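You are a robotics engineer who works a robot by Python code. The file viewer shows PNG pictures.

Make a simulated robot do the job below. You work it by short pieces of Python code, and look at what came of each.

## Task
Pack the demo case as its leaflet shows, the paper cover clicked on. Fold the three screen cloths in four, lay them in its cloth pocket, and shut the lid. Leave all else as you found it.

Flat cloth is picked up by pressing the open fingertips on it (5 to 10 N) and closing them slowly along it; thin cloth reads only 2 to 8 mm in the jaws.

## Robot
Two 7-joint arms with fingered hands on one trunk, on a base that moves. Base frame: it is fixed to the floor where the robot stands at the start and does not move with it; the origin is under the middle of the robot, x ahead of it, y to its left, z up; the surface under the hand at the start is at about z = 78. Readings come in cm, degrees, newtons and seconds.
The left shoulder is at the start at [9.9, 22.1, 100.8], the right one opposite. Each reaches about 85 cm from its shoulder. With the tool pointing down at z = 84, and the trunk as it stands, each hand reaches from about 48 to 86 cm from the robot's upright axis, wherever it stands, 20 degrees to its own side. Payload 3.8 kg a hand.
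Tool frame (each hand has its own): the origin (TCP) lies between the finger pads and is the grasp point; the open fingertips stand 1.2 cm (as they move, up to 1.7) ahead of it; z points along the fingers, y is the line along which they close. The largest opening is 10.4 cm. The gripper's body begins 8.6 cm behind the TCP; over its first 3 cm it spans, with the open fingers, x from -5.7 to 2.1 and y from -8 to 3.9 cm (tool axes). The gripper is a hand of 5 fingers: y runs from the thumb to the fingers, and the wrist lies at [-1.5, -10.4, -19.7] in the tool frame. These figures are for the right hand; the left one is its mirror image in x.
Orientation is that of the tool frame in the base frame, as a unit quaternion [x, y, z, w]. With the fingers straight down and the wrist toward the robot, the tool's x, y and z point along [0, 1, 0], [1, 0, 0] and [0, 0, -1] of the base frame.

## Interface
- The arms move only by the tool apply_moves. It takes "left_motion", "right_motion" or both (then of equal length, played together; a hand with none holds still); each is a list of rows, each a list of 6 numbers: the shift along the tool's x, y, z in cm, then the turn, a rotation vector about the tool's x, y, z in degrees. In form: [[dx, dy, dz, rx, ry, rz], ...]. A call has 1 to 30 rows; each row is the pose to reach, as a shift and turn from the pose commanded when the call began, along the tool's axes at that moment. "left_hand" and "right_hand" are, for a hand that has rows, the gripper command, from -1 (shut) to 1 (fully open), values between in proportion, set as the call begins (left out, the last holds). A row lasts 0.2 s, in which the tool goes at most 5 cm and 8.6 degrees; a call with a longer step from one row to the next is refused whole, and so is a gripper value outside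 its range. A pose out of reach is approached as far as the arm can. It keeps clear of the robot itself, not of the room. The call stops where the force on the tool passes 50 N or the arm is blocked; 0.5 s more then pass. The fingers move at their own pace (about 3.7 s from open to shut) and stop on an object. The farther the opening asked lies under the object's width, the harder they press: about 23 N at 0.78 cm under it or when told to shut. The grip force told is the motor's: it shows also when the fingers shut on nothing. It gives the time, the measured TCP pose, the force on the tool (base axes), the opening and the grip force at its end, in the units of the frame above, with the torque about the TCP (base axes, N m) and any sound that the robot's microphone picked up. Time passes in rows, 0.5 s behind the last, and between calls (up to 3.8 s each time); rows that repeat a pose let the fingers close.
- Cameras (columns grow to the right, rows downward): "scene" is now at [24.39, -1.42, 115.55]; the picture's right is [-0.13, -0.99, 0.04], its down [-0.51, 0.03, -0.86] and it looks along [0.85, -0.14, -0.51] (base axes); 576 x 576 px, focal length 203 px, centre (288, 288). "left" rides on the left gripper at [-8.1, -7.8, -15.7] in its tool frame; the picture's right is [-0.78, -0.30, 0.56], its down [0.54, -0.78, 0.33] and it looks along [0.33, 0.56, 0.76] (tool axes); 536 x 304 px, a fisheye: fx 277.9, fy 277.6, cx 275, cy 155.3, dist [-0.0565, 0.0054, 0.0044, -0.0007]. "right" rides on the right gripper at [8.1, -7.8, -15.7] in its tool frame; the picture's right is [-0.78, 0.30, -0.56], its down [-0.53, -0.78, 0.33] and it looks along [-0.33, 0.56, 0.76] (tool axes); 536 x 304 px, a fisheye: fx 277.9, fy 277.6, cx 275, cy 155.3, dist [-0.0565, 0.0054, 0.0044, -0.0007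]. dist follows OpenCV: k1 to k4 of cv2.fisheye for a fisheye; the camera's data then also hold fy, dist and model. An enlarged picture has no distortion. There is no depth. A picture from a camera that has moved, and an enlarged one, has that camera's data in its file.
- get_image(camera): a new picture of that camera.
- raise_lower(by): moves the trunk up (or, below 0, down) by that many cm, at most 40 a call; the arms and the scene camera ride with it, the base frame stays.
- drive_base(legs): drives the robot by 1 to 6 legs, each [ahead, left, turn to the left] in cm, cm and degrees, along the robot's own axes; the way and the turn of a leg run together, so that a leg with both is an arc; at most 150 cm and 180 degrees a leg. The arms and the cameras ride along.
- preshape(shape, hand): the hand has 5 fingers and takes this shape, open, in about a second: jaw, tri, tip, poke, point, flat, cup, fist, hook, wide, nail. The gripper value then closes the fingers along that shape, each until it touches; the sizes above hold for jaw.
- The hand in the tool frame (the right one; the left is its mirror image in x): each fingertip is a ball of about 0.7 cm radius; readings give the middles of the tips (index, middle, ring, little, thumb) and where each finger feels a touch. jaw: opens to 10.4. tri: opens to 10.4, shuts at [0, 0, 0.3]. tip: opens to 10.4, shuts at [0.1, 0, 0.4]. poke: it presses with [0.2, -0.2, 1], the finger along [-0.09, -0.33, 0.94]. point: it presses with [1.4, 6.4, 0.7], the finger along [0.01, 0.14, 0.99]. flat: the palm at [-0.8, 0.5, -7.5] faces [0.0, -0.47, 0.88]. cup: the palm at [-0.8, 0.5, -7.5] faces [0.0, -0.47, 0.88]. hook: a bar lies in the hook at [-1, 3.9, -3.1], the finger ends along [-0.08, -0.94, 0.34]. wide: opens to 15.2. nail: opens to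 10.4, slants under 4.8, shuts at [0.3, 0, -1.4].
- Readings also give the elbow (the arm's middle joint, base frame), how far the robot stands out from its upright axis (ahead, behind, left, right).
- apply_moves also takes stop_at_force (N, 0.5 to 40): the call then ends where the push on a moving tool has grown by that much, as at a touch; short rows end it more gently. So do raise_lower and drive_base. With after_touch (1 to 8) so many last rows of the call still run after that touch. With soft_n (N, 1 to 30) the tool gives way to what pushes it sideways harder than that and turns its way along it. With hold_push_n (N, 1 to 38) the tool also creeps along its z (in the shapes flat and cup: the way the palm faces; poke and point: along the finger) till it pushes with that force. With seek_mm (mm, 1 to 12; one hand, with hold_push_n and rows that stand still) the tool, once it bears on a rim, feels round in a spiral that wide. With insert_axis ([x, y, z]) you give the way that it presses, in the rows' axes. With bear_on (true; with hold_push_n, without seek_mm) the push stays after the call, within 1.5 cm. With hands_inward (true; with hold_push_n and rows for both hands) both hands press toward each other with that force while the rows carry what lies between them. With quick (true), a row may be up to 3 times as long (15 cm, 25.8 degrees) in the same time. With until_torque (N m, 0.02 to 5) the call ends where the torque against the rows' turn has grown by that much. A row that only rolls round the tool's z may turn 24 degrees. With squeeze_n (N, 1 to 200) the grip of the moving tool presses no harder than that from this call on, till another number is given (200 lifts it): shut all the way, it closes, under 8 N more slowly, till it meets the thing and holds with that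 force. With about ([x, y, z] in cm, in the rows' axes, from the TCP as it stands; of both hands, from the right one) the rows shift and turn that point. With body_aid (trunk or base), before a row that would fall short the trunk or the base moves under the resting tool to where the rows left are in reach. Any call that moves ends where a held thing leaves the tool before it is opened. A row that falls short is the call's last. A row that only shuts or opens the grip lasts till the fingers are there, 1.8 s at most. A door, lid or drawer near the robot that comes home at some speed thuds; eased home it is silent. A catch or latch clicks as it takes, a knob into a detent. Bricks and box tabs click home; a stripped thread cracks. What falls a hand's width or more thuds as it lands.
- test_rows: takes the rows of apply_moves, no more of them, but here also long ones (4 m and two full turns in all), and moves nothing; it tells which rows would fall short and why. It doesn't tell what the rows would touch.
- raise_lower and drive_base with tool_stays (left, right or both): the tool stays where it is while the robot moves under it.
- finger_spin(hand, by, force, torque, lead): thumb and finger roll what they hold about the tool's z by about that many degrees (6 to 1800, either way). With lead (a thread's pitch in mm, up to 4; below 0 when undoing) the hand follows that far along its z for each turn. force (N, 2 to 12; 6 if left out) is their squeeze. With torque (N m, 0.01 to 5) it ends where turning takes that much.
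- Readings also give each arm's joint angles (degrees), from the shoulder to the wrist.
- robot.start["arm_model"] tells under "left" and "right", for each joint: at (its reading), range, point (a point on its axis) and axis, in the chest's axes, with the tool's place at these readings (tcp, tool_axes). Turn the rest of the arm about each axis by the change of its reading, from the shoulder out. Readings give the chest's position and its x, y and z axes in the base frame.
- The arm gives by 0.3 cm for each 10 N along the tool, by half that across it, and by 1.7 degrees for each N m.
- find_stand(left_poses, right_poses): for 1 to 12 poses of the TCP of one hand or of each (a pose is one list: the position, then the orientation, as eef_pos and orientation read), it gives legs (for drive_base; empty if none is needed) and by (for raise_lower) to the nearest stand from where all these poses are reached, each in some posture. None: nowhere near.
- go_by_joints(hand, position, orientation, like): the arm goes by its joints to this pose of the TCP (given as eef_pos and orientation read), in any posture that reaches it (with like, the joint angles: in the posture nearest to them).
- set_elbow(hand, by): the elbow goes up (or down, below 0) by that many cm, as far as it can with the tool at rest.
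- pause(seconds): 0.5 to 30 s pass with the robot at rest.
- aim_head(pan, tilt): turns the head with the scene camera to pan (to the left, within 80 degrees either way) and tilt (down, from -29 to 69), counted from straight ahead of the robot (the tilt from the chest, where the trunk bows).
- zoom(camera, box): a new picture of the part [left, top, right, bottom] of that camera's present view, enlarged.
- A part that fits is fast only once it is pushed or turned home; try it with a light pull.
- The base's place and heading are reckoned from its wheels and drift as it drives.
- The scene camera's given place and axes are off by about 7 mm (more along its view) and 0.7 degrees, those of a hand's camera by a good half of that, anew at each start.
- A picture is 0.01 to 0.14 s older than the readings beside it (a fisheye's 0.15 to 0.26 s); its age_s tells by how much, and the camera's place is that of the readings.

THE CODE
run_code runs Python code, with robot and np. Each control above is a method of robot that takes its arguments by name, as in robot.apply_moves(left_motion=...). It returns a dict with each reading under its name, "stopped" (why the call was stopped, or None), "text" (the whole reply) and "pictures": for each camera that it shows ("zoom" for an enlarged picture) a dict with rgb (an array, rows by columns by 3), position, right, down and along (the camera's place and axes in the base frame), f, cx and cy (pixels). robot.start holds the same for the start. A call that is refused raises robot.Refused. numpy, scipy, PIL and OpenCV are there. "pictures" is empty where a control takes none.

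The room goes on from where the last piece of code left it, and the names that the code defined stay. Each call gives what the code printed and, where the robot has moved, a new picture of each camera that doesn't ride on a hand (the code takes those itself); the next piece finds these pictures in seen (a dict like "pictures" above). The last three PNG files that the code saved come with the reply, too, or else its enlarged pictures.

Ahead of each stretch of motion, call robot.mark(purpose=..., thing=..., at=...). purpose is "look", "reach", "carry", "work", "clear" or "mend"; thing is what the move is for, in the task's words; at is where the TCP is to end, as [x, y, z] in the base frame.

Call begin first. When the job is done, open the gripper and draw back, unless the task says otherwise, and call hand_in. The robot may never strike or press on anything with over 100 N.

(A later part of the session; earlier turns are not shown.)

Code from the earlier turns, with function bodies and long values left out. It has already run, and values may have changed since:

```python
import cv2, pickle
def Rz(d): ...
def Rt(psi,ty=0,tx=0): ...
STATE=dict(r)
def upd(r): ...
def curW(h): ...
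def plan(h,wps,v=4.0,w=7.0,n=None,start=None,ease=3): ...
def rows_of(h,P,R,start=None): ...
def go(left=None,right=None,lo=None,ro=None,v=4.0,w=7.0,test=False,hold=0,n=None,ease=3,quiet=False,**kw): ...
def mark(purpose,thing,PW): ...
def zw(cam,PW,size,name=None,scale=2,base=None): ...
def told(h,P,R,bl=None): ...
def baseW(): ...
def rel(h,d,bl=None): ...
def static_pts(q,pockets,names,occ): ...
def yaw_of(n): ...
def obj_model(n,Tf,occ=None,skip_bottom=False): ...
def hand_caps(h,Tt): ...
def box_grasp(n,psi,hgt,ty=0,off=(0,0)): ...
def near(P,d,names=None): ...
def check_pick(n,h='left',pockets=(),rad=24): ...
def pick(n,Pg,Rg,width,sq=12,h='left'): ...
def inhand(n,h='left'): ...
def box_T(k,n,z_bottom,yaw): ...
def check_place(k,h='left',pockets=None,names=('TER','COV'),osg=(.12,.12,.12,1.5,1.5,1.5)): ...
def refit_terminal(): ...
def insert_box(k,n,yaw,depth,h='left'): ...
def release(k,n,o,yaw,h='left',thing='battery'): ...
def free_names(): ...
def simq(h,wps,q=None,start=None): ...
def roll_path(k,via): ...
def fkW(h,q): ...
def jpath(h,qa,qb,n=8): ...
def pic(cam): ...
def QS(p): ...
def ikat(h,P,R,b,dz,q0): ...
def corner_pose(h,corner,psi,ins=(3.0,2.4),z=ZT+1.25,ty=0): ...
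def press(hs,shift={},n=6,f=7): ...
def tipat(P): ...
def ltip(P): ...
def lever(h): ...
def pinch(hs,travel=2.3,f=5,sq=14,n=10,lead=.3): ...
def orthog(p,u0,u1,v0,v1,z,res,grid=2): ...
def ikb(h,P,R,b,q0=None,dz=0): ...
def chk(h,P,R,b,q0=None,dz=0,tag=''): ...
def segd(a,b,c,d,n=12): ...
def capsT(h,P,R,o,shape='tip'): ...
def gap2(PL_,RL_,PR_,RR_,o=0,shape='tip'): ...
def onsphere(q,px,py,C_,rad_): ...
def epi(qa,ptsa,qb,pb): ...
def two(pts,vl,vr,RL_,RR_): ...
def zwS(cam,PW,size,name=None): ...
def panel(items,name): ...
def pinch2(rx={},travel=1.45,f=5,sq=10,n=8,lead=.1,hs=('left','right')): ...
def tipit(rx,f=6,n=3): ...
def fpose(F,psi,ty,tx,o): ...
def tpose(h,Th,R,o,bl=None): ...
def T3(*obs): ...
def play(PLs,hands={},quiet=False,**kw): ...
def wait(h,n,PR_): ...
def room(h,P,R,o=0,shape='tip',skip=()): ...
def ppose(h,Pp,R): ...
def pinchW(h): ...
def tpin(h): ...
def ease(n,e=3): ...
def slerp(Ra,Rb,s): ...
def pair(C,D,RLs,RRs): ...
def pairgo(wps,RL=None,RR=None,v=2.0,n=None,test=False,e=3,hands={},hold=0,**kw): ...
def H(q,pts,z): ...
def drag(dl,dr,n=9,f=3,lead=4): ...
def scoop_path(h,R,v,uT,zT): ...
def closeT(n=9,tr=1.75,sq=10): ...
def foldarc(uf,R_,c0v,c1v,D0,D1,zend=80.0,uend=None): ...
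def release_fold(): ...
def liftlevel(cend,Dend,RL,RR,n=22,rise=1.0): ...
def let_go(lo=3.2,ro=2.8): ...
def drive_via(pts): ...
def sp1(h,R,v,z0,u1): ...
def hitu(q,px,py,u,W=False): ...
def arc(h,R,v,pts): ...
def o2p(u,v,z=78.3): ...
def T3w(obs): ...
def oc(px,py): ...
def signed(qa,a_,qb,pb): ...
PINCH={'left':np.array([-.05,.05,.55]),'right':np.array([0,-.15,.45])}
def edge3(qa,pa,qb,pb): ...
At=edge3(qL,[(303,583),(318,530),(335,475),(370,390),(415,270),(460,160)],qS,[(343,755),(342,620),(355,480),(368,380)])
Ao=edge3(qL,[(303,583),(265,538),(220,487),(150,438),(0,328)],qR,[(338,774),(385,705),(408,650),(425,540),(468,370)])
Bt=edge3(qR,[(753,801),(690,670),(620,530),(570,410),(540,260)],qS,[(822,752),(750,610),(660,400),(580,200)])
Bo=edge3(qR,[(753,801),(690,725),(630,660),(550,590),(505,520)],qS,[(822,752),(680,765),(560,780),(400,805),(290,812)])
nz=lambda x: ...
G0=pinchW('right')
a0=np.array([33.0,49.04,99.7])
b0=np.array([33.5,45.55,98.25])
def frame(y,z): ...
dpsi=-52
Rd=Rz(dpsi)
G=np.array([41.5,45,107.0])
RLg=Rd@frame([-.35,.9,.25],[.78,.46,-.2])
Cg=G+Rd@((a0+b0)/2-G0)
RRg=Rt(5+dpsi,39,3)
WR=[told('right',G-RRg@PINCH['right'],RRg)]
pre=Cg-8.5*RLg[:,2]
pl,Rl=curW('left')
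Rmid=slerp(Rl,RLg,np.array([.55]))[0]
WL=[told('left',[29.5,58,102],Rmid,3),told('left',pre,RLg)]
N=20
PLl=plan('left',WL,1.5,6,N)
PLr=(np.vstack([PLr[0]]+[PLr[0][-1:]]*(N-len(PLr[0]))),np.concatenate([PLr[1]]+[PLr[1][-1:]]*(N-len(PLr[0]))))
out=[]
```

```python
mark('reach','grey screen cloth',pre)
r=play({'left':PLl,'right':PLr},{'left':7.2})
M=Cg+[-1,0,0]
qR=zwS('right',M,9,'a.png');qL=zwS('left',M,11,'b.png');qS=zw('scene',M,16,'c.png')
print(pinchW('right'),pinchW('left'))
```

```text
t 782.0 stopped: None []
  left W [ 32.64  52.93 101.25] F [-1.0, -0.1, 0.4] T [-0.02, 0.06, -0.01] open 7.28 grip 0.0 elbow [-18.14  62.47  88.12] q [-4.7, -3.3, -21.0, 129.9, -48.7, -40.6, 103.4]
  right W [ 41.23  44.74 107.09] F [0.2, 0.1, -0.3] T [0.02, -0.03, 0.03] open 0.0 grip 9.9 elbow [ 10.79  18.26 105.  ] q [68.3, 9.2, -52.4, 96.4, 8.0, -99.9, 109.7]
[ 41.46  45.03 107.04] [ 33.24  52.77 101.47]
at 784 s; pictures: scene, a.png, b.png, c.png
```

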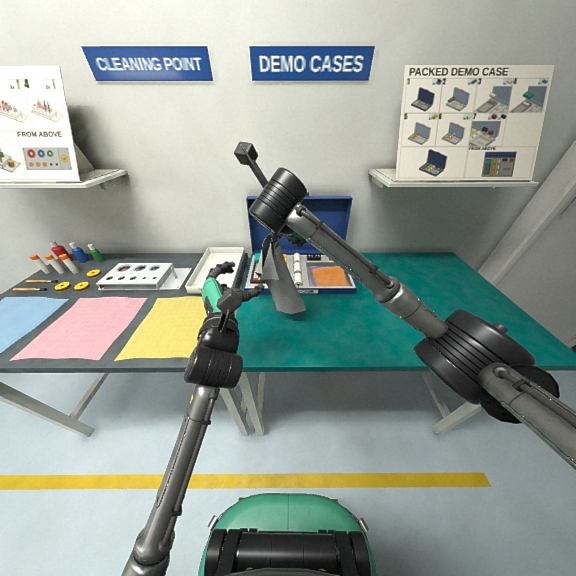

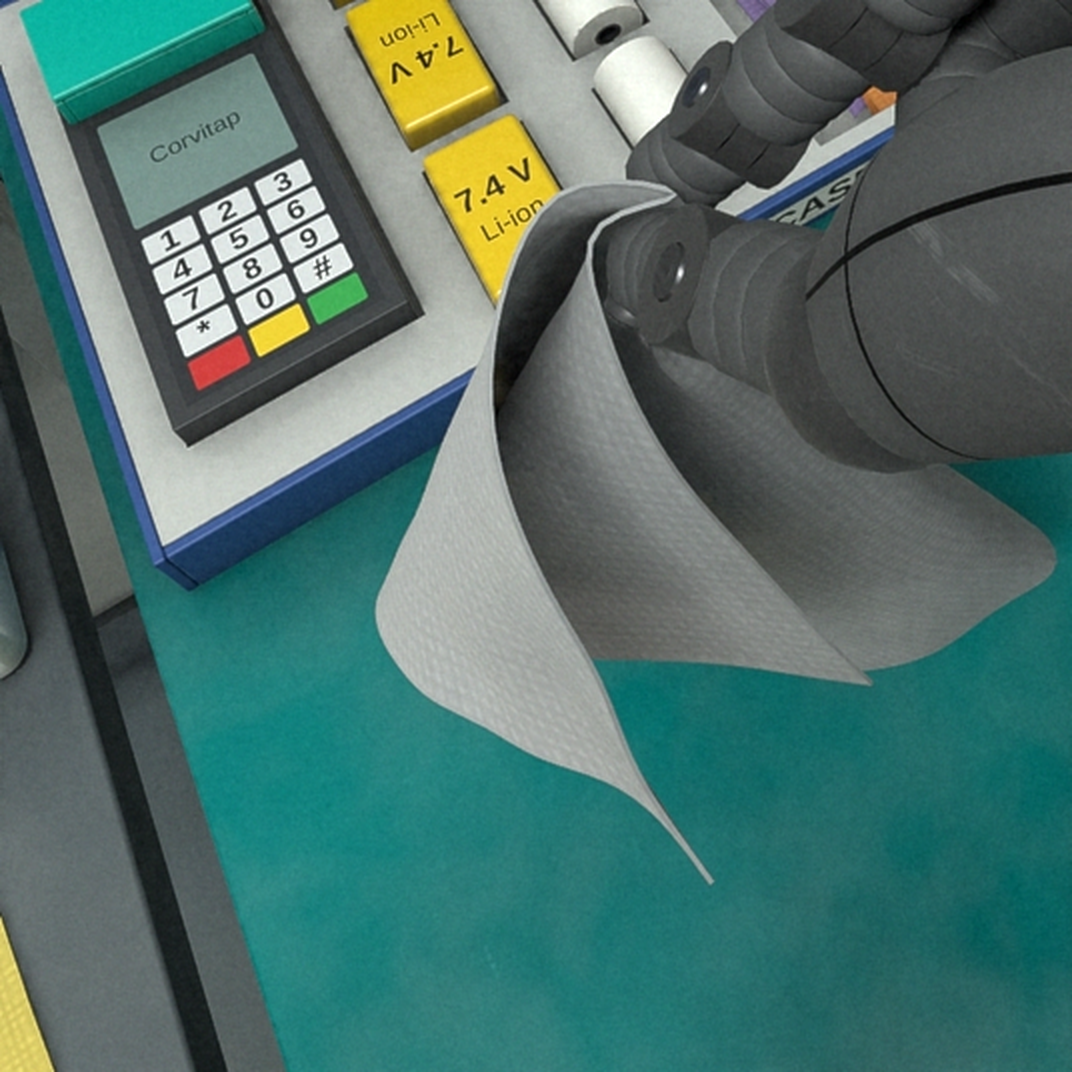

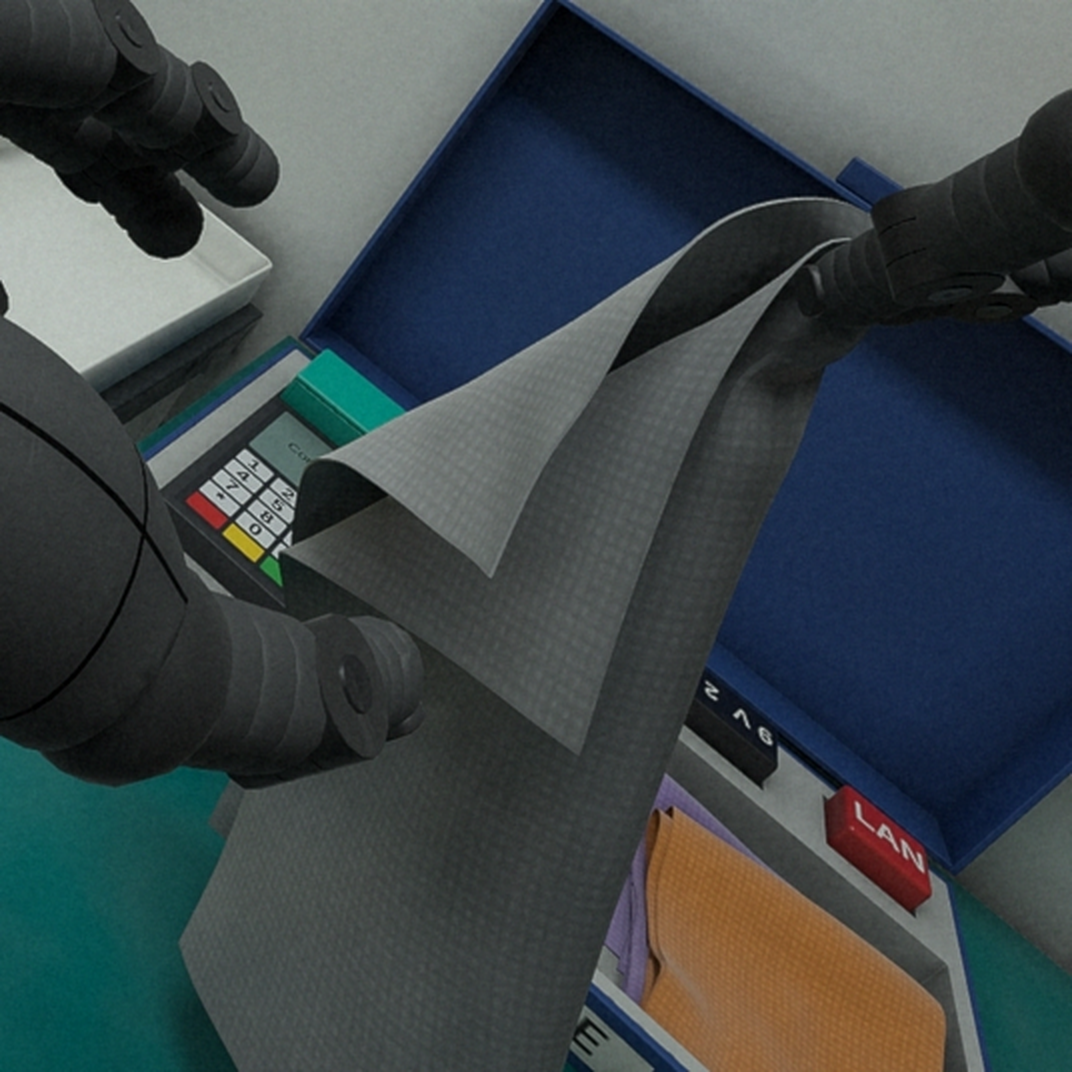

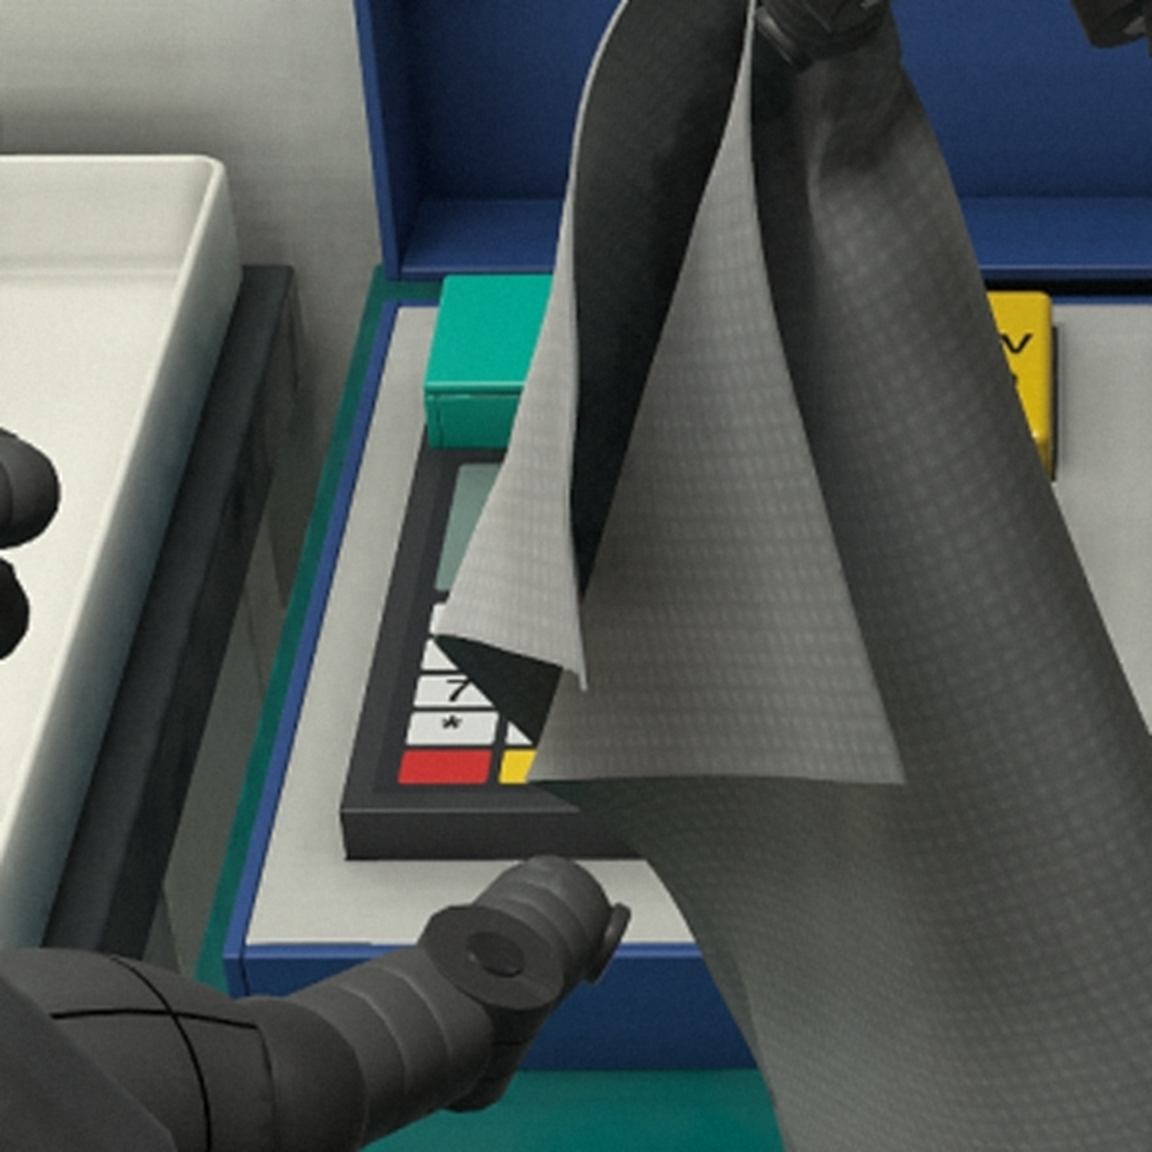

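```python
CA=T3((qR,712,883),(qL,492,577),(qS,585,689));CB=T3((qR,872,684),(qL,580,754),(qS,906,783))
T3((qR,712,883),(qL,492,577));T3((qR,872,684),(qL,580,754))
print('A top');At=edge3(qL,[(492,577),(520,520),(560,440),(610,370),(660,280)],qR,[(712,883),(650,800),(600,680),(540,560),(497,420)])
print('A open');Ao=edge3(qL,[(492,577),(440,537),(390,497),(350,467),(315,460)],qR,[(712,883),(650,810),(590,775),(500,735),(420,690)])
print('B top');Bt=edge3(qL,[(580,754),(610,660),(640,560),(680,460),(730,370)],qR,[(872,684),(790,595),(700,495),(640,400)])
print('B open');Bo=edge3(qL,[(580,754),(500,698),(420,640),(350,595),(282,552)],qR,[(872,684),(790,673),(700,661),(600,660)])
qL2=zwS('left',[41,44,84],14,'b.png');qS2=zw('scene',[40,43,84],20,'c.png')
```

```text
[ 35.38  48.55 100.3 ] [0.25 0.49 0.25]
[36.69 44.84 97.77] [0.27 0.18 0.11]
[ 35.42  48.43 100.13] [0.36 0.36]
[36.66 44.88 97.75] [0.22 0.22]
A top
    (712, 883) 0.0 [ 35.42  48.43 100.13] [492. 577.]
    (650, 800) 0.01 [ 36.59  48.67 101.23] [530. 500.]
    (600, 680) 0.01 [ 38.4   48.56 100.77] [538. 484.]
    (540, 560) 0.0 [ 40.39  48.56 100.81] [556. 448.]
    (497, 420) 0.01 [43.49 48.16 99.07] [548. 464.]
A open
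    (712, 883) 0.0 [ 35.42  48.43 100.13] [492. 577.]
    (650, 810) 0.03 [36.77 48.75 99.36] [471. 561.]
    (590, 775) 0.02 [37.77 49.33 98.78] [443. 539.]
    (500, 735) 0.02 [39.23 50.35 97.94] [400. 505.]
    (420, 690) 0.01 [40.83 51.33 96.99] [364. 478.]
B top
    (872, 684) 0.0 [36.66 44.88 97.75] [580. 754.]
    (790, 595) 0.0 [38.19 45.49 99.4 ] [618. 635.]
    (700, 495) 0.01 [ 39.81  46.1  101.16] [656. 520.]
    (640, 400) 0.01 [ 41.34  46.25 101.96] [680. 460.]
B open
    (872, 684) 0.0 [36.66 44.88 97.75] [580. 754.]
    (790, 673) 0.04 [37.67 45.89 96.94] [520. 712.]
    (700, 661) 0.04 [38.86 47.07 96.  ] [460. 669.]
    (600, 660) 0.0 [40.09 48.58 94.97] [395. 624.]
at 784 s; pictures: b.png, c.png
```

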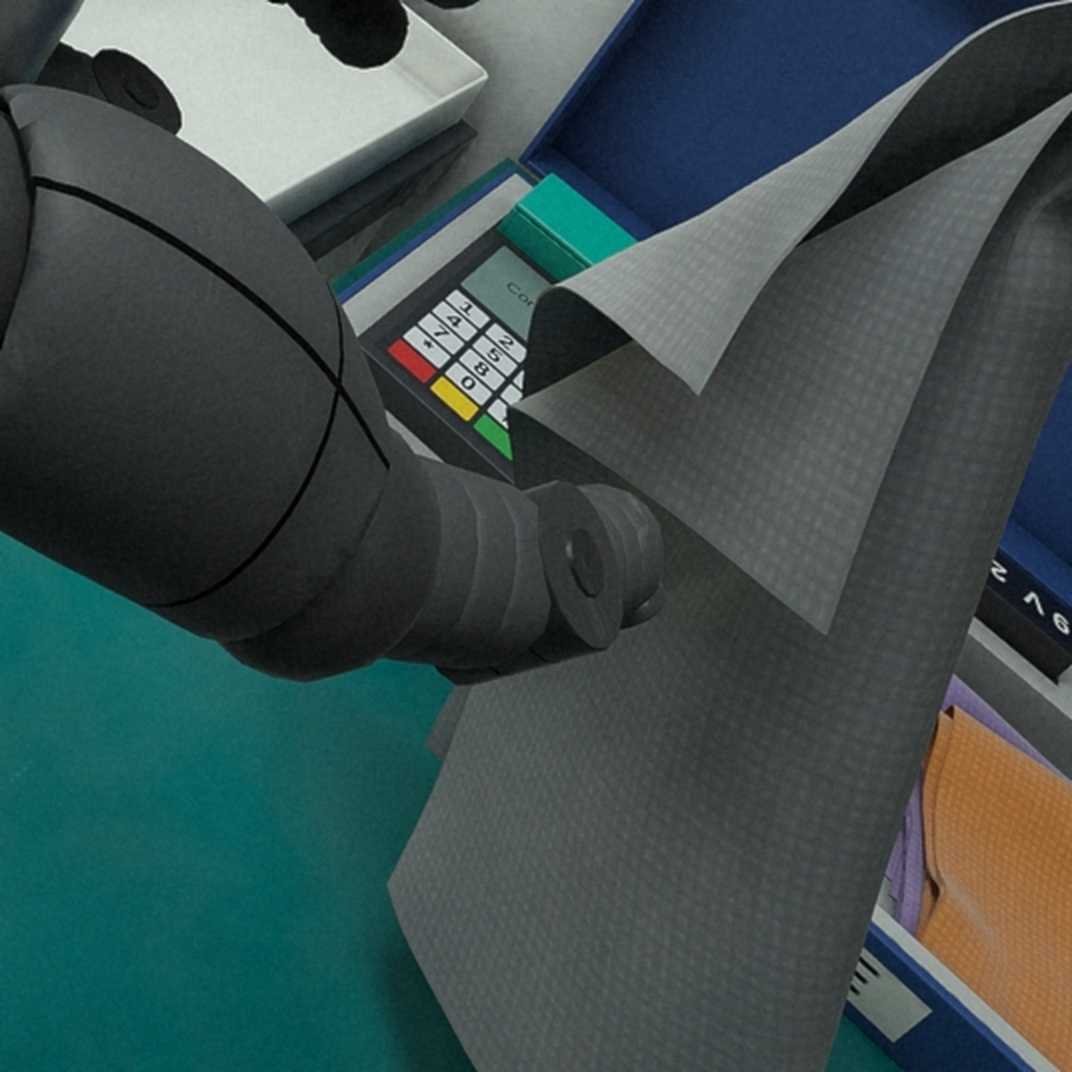

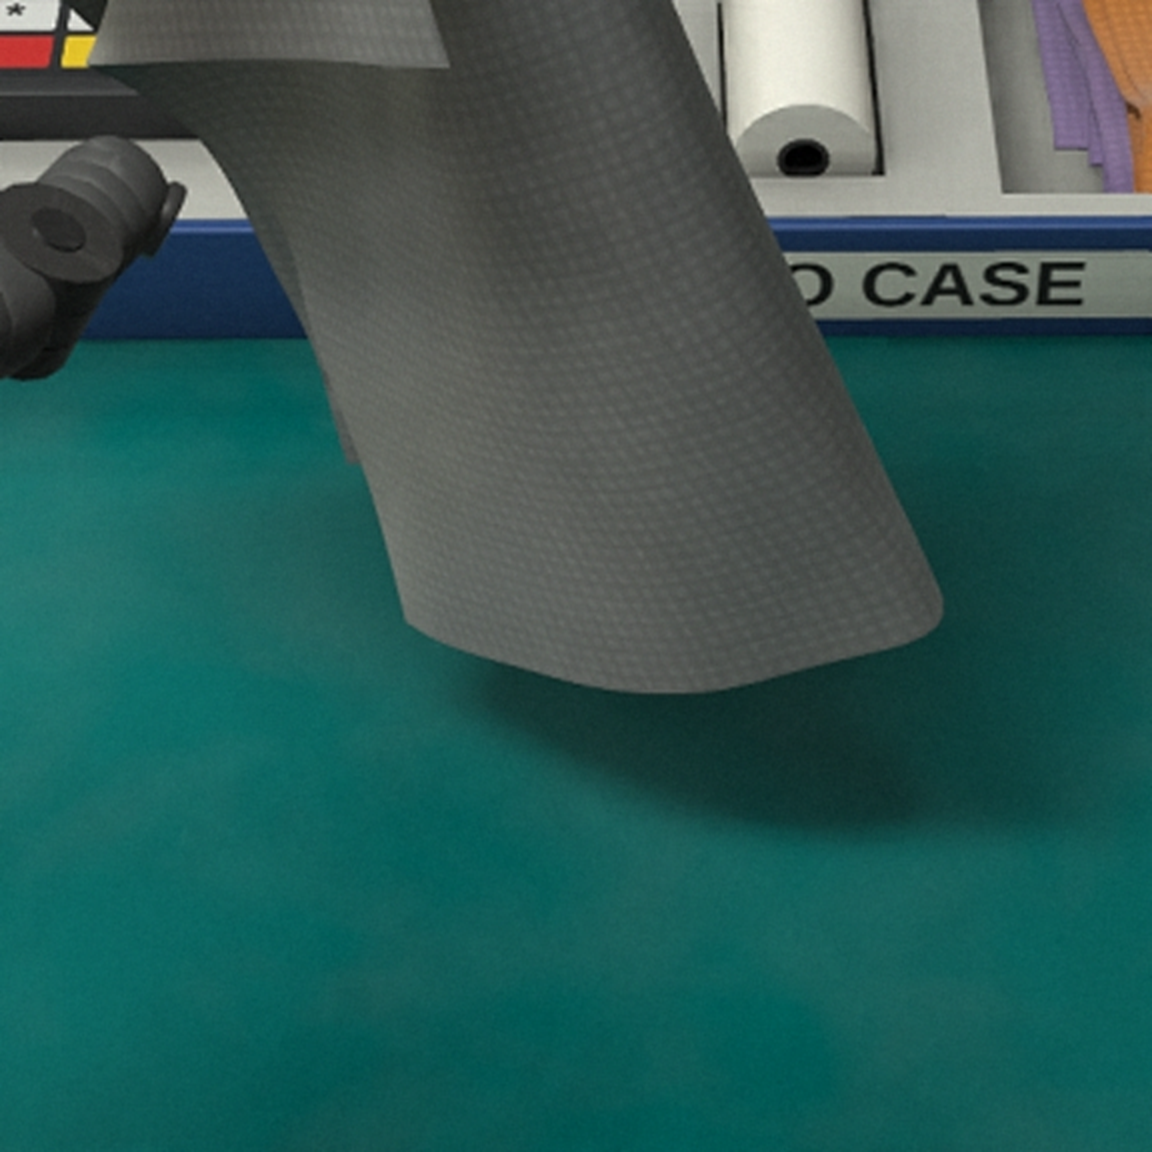

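```python
T3((qL2,388,885),(qS2,405,621));T3((qL2,427,747),(qS2,347,461))
H(qS2,[(405,621),(347,461)],78.2)
qR=zwS('right',M,9,'a.png');qL=zwS('left',M,11,'b.png');qS=zw('scene',M,16,'c.png')
```

```text
[43.42 46.27 79.08] [0.15 0.15]
[46.88 47.45 79.88] [0.16 0.16]
(405, 621) [44.47 46.75 78.2 ]
(347, 461) [48.79 48.07 78.2 ]
at 784 s; pictures: a.png, b.png, c.png
```

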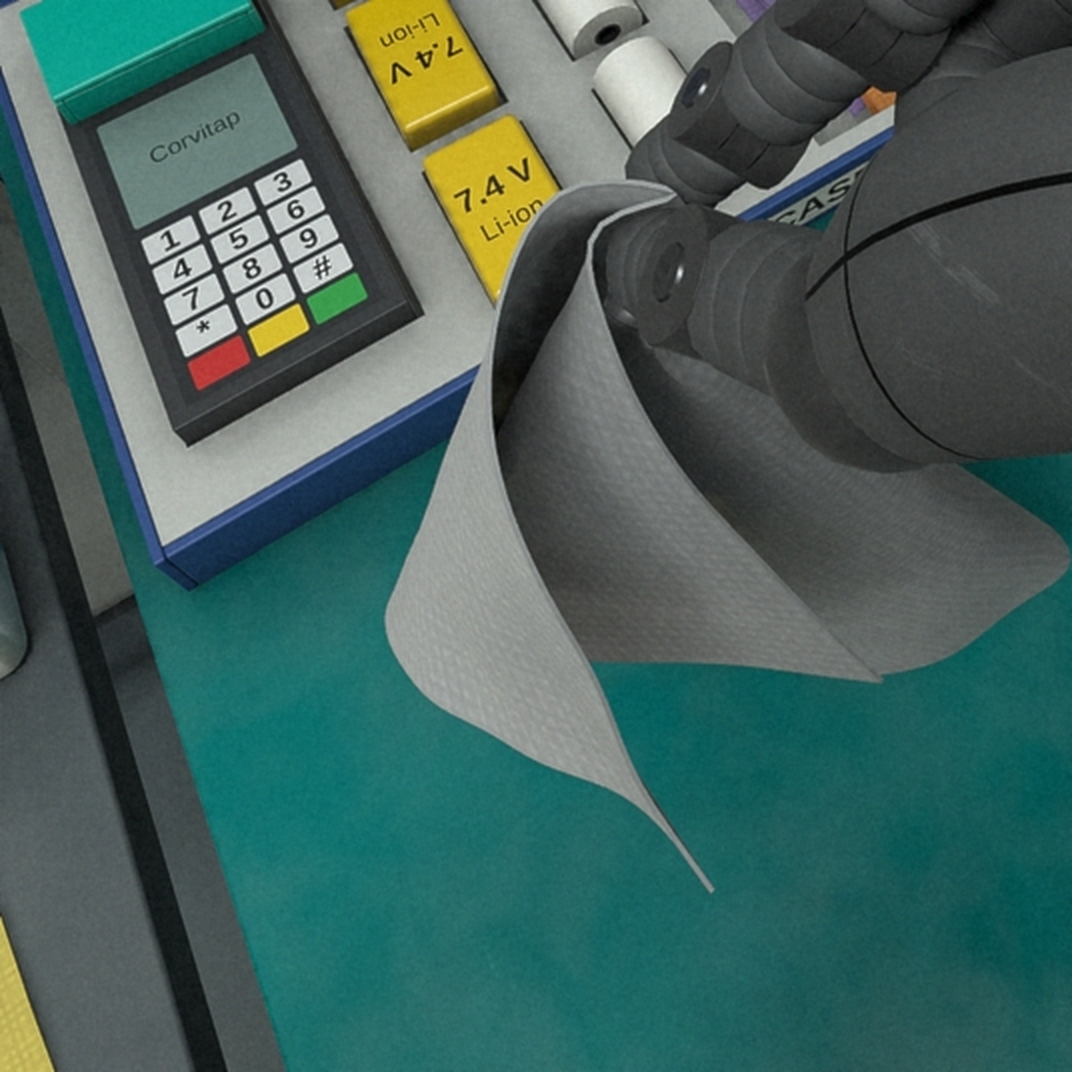

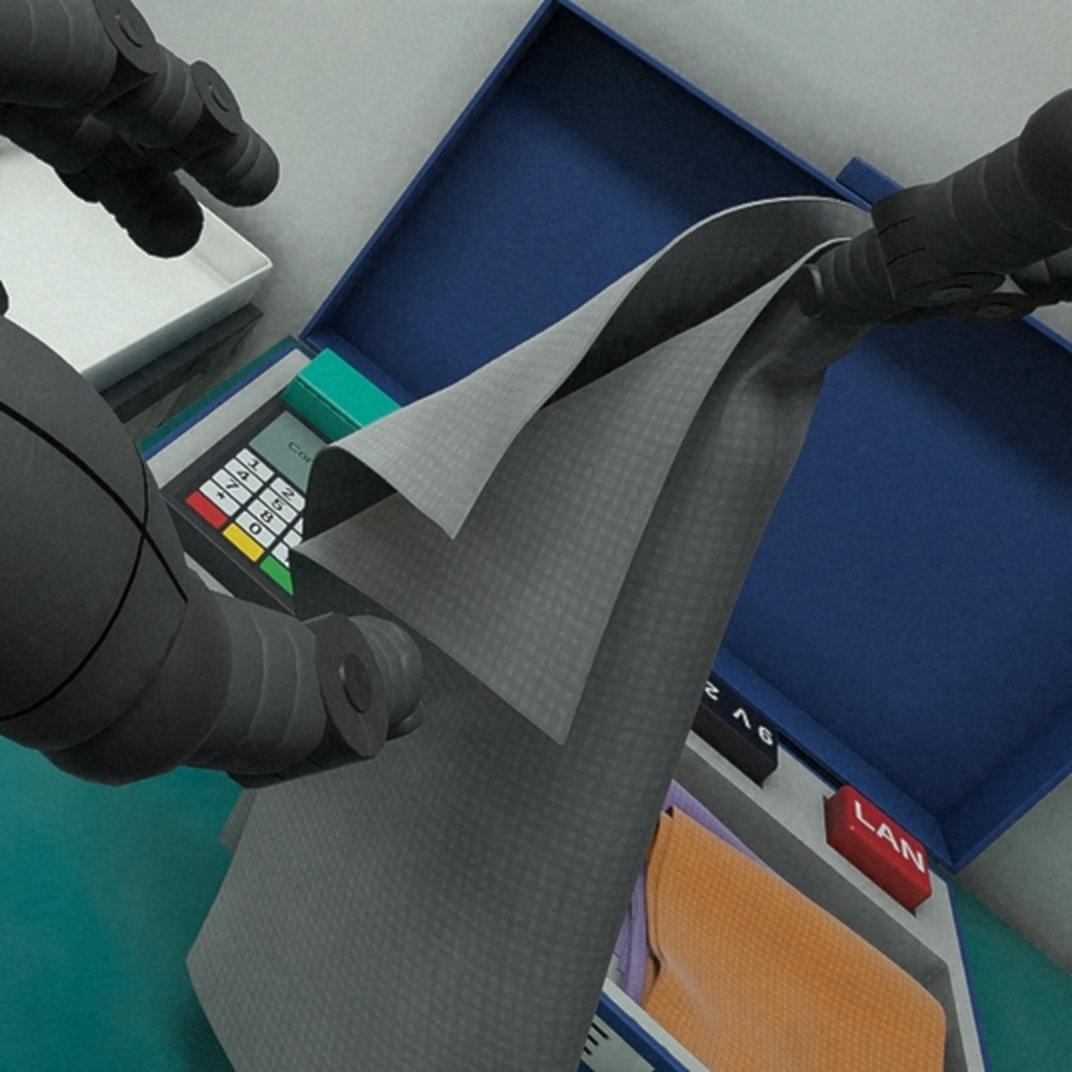

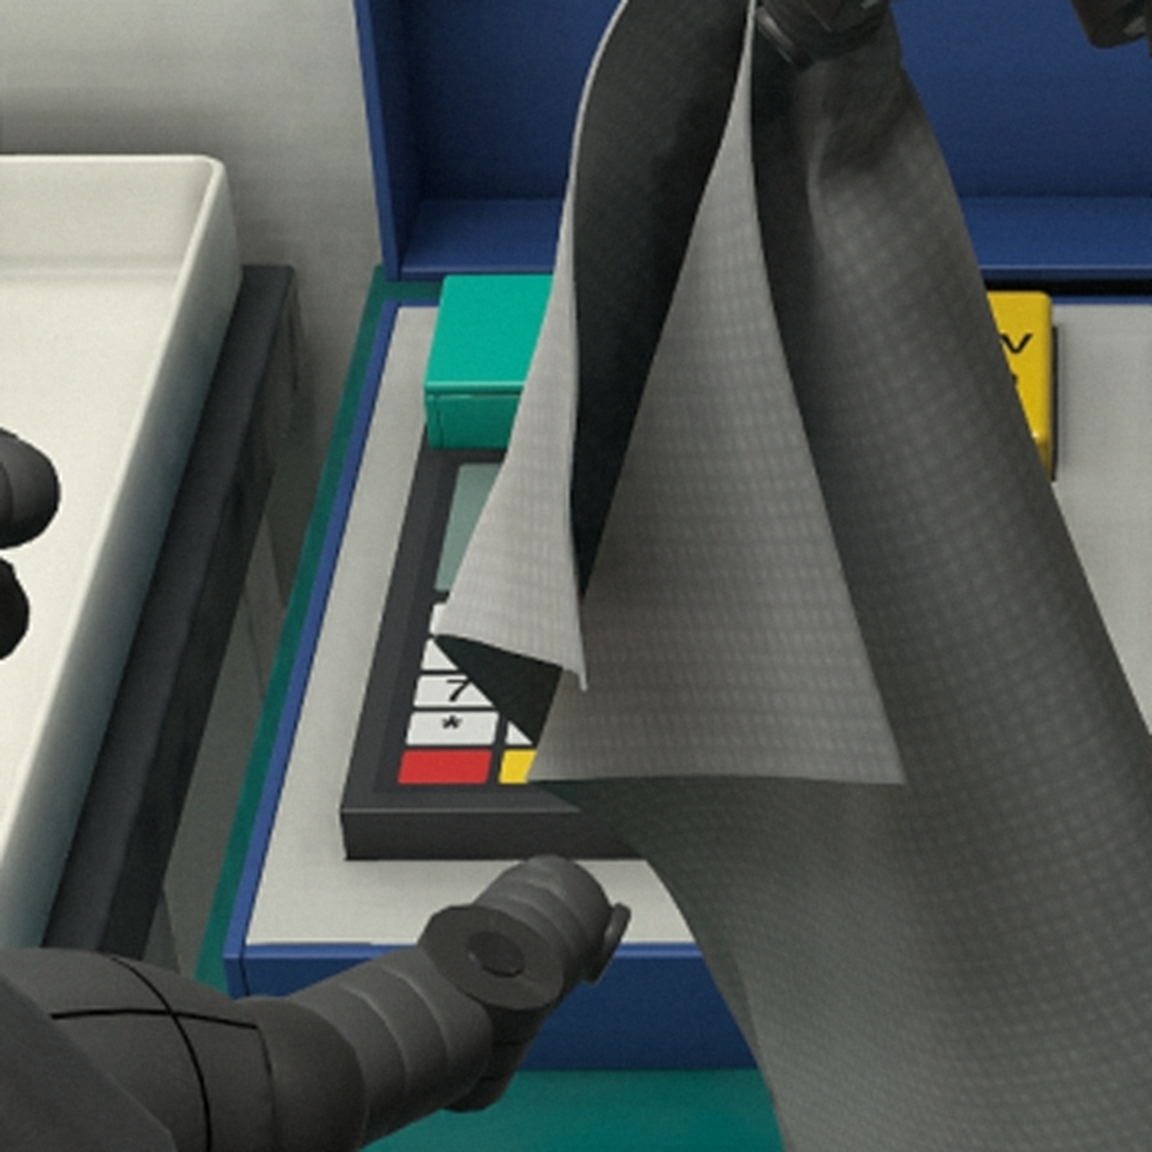

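```python
r=upd(robot.pause(seconds=4))
for k in range(2):
    qR=zwS('right',M,9,'a.png');qL=zwS('left',M,11,'b.png');qS=zw('scene',M,16,'c.png')
    if k==0: prev=qL['rgb'].astype(float)
print(np.abs(cv2.GaussianBlur(prev,(0,0),2)-cv2.GaussianBlur(qL['rgb'].astype(float),(0,0),2)).max())
```

```text
5.742638783677137
at 788 s; pictures: scene, a.png, b.png, c.png
```

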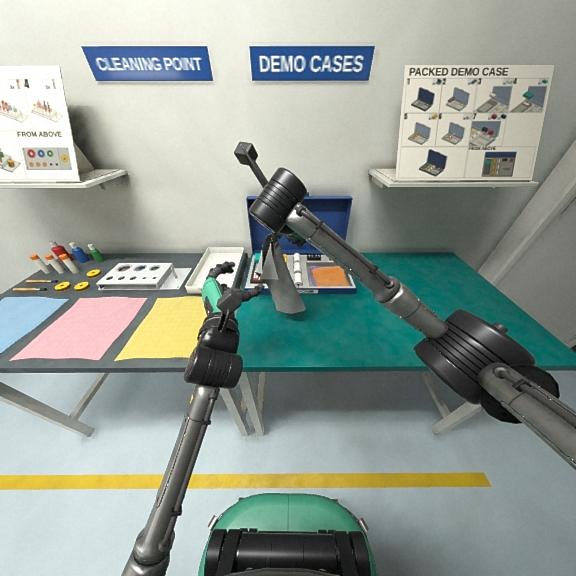

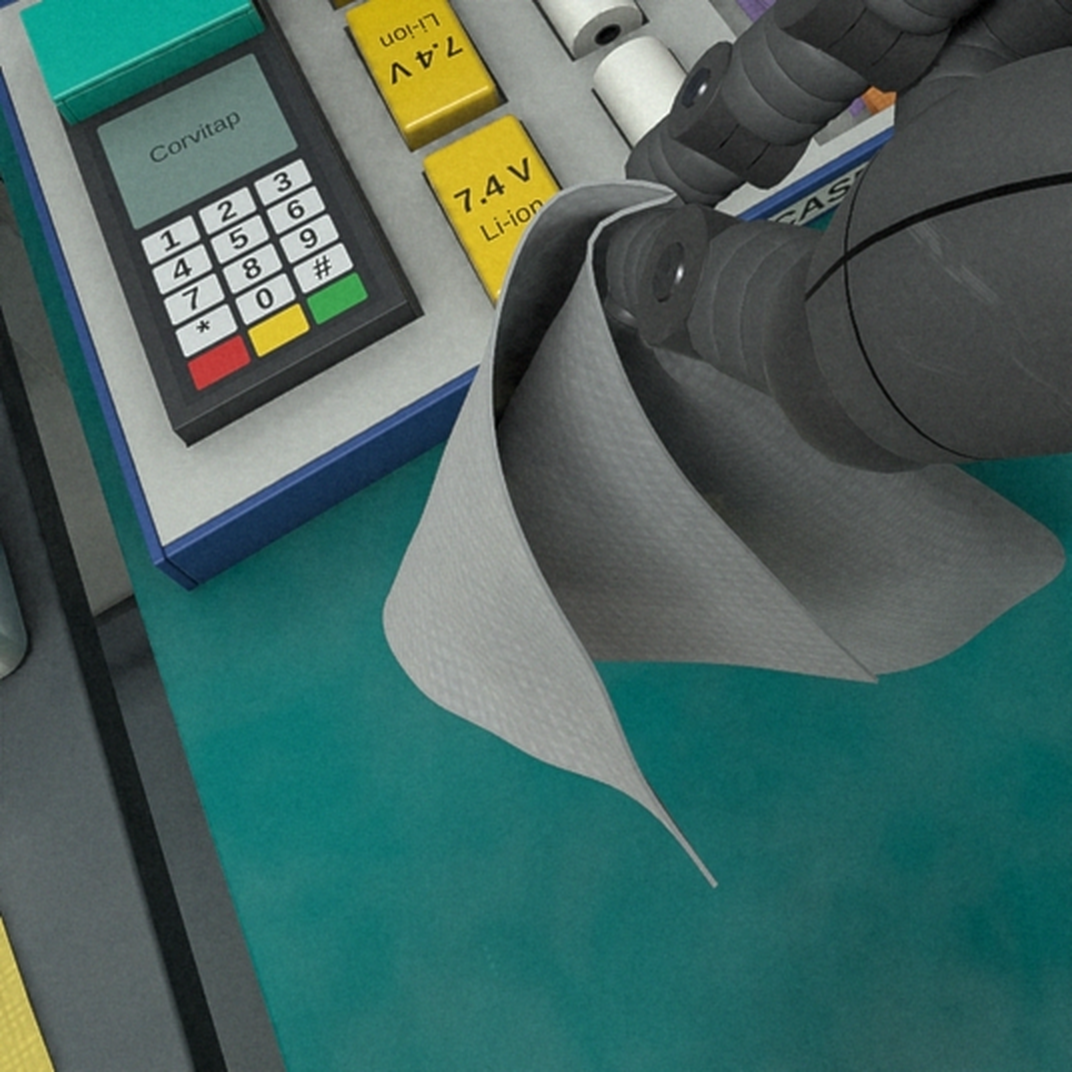

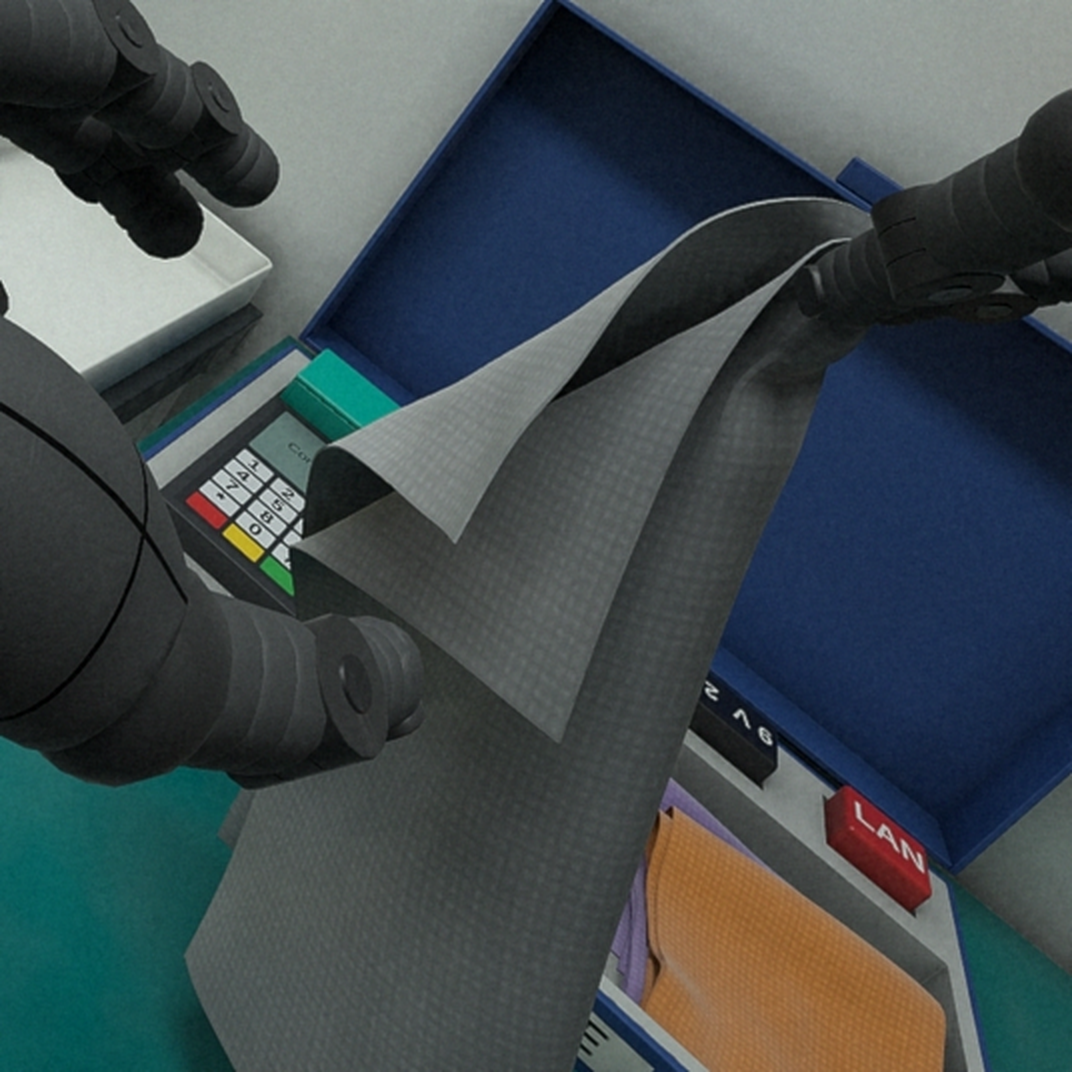

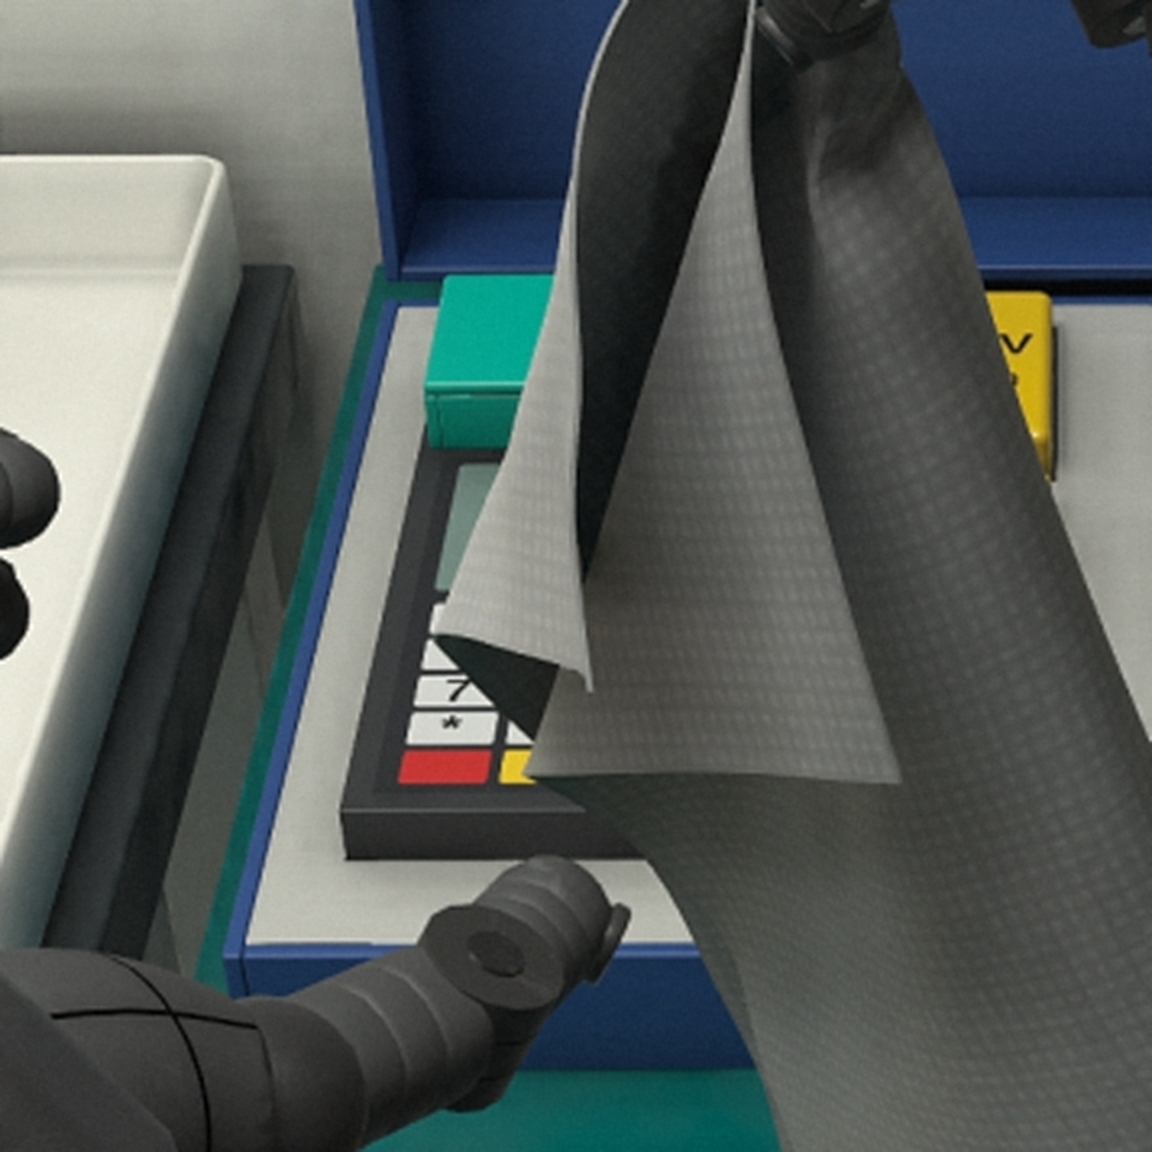

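```python
p,R=curW('right')
WR=[(p+[0,0,2.0],R)]
mark('carry','grey screen cloth',WR[-1][0])
r=go(right=WR,v=.7,ease=1,hold=8)
M=np.array([39.5,48,101.5])
for k in range(2):
    qR=zwS('right',M,10,'a.png');qL=zwS('left',M,11,'b.png');qS=zw('scene',M,16,'c.png')
    if k==0: prev=qL['rgb'].astype(float)
print(np.abs(cv2.GaussianBlur(prev,(0,0),2)-cv2.GaussianBlur(qL['rgb'].astype(float),(0,0),2)).max())
```

```text
t 790.5 stopped: None [('left_mean force', [-0.98, 0.04, 0.51]), ('right_mean force', [0.07, 0.13, -0.49])]
  right W [ 41.23  44.74 109.12] F [0.2, 0.1, -0.5] T [0.03, -0.05, 0.04] open 0.0 grip 9.6 elbow [ 11.25  18.74 105.9 ] q [70.3, 8.2, -51.1, 95.8, 8.8, -101.6, 108.3]
21.460879689772838
at 791 s; pictures: scene, a.png, b.png, c.png
```

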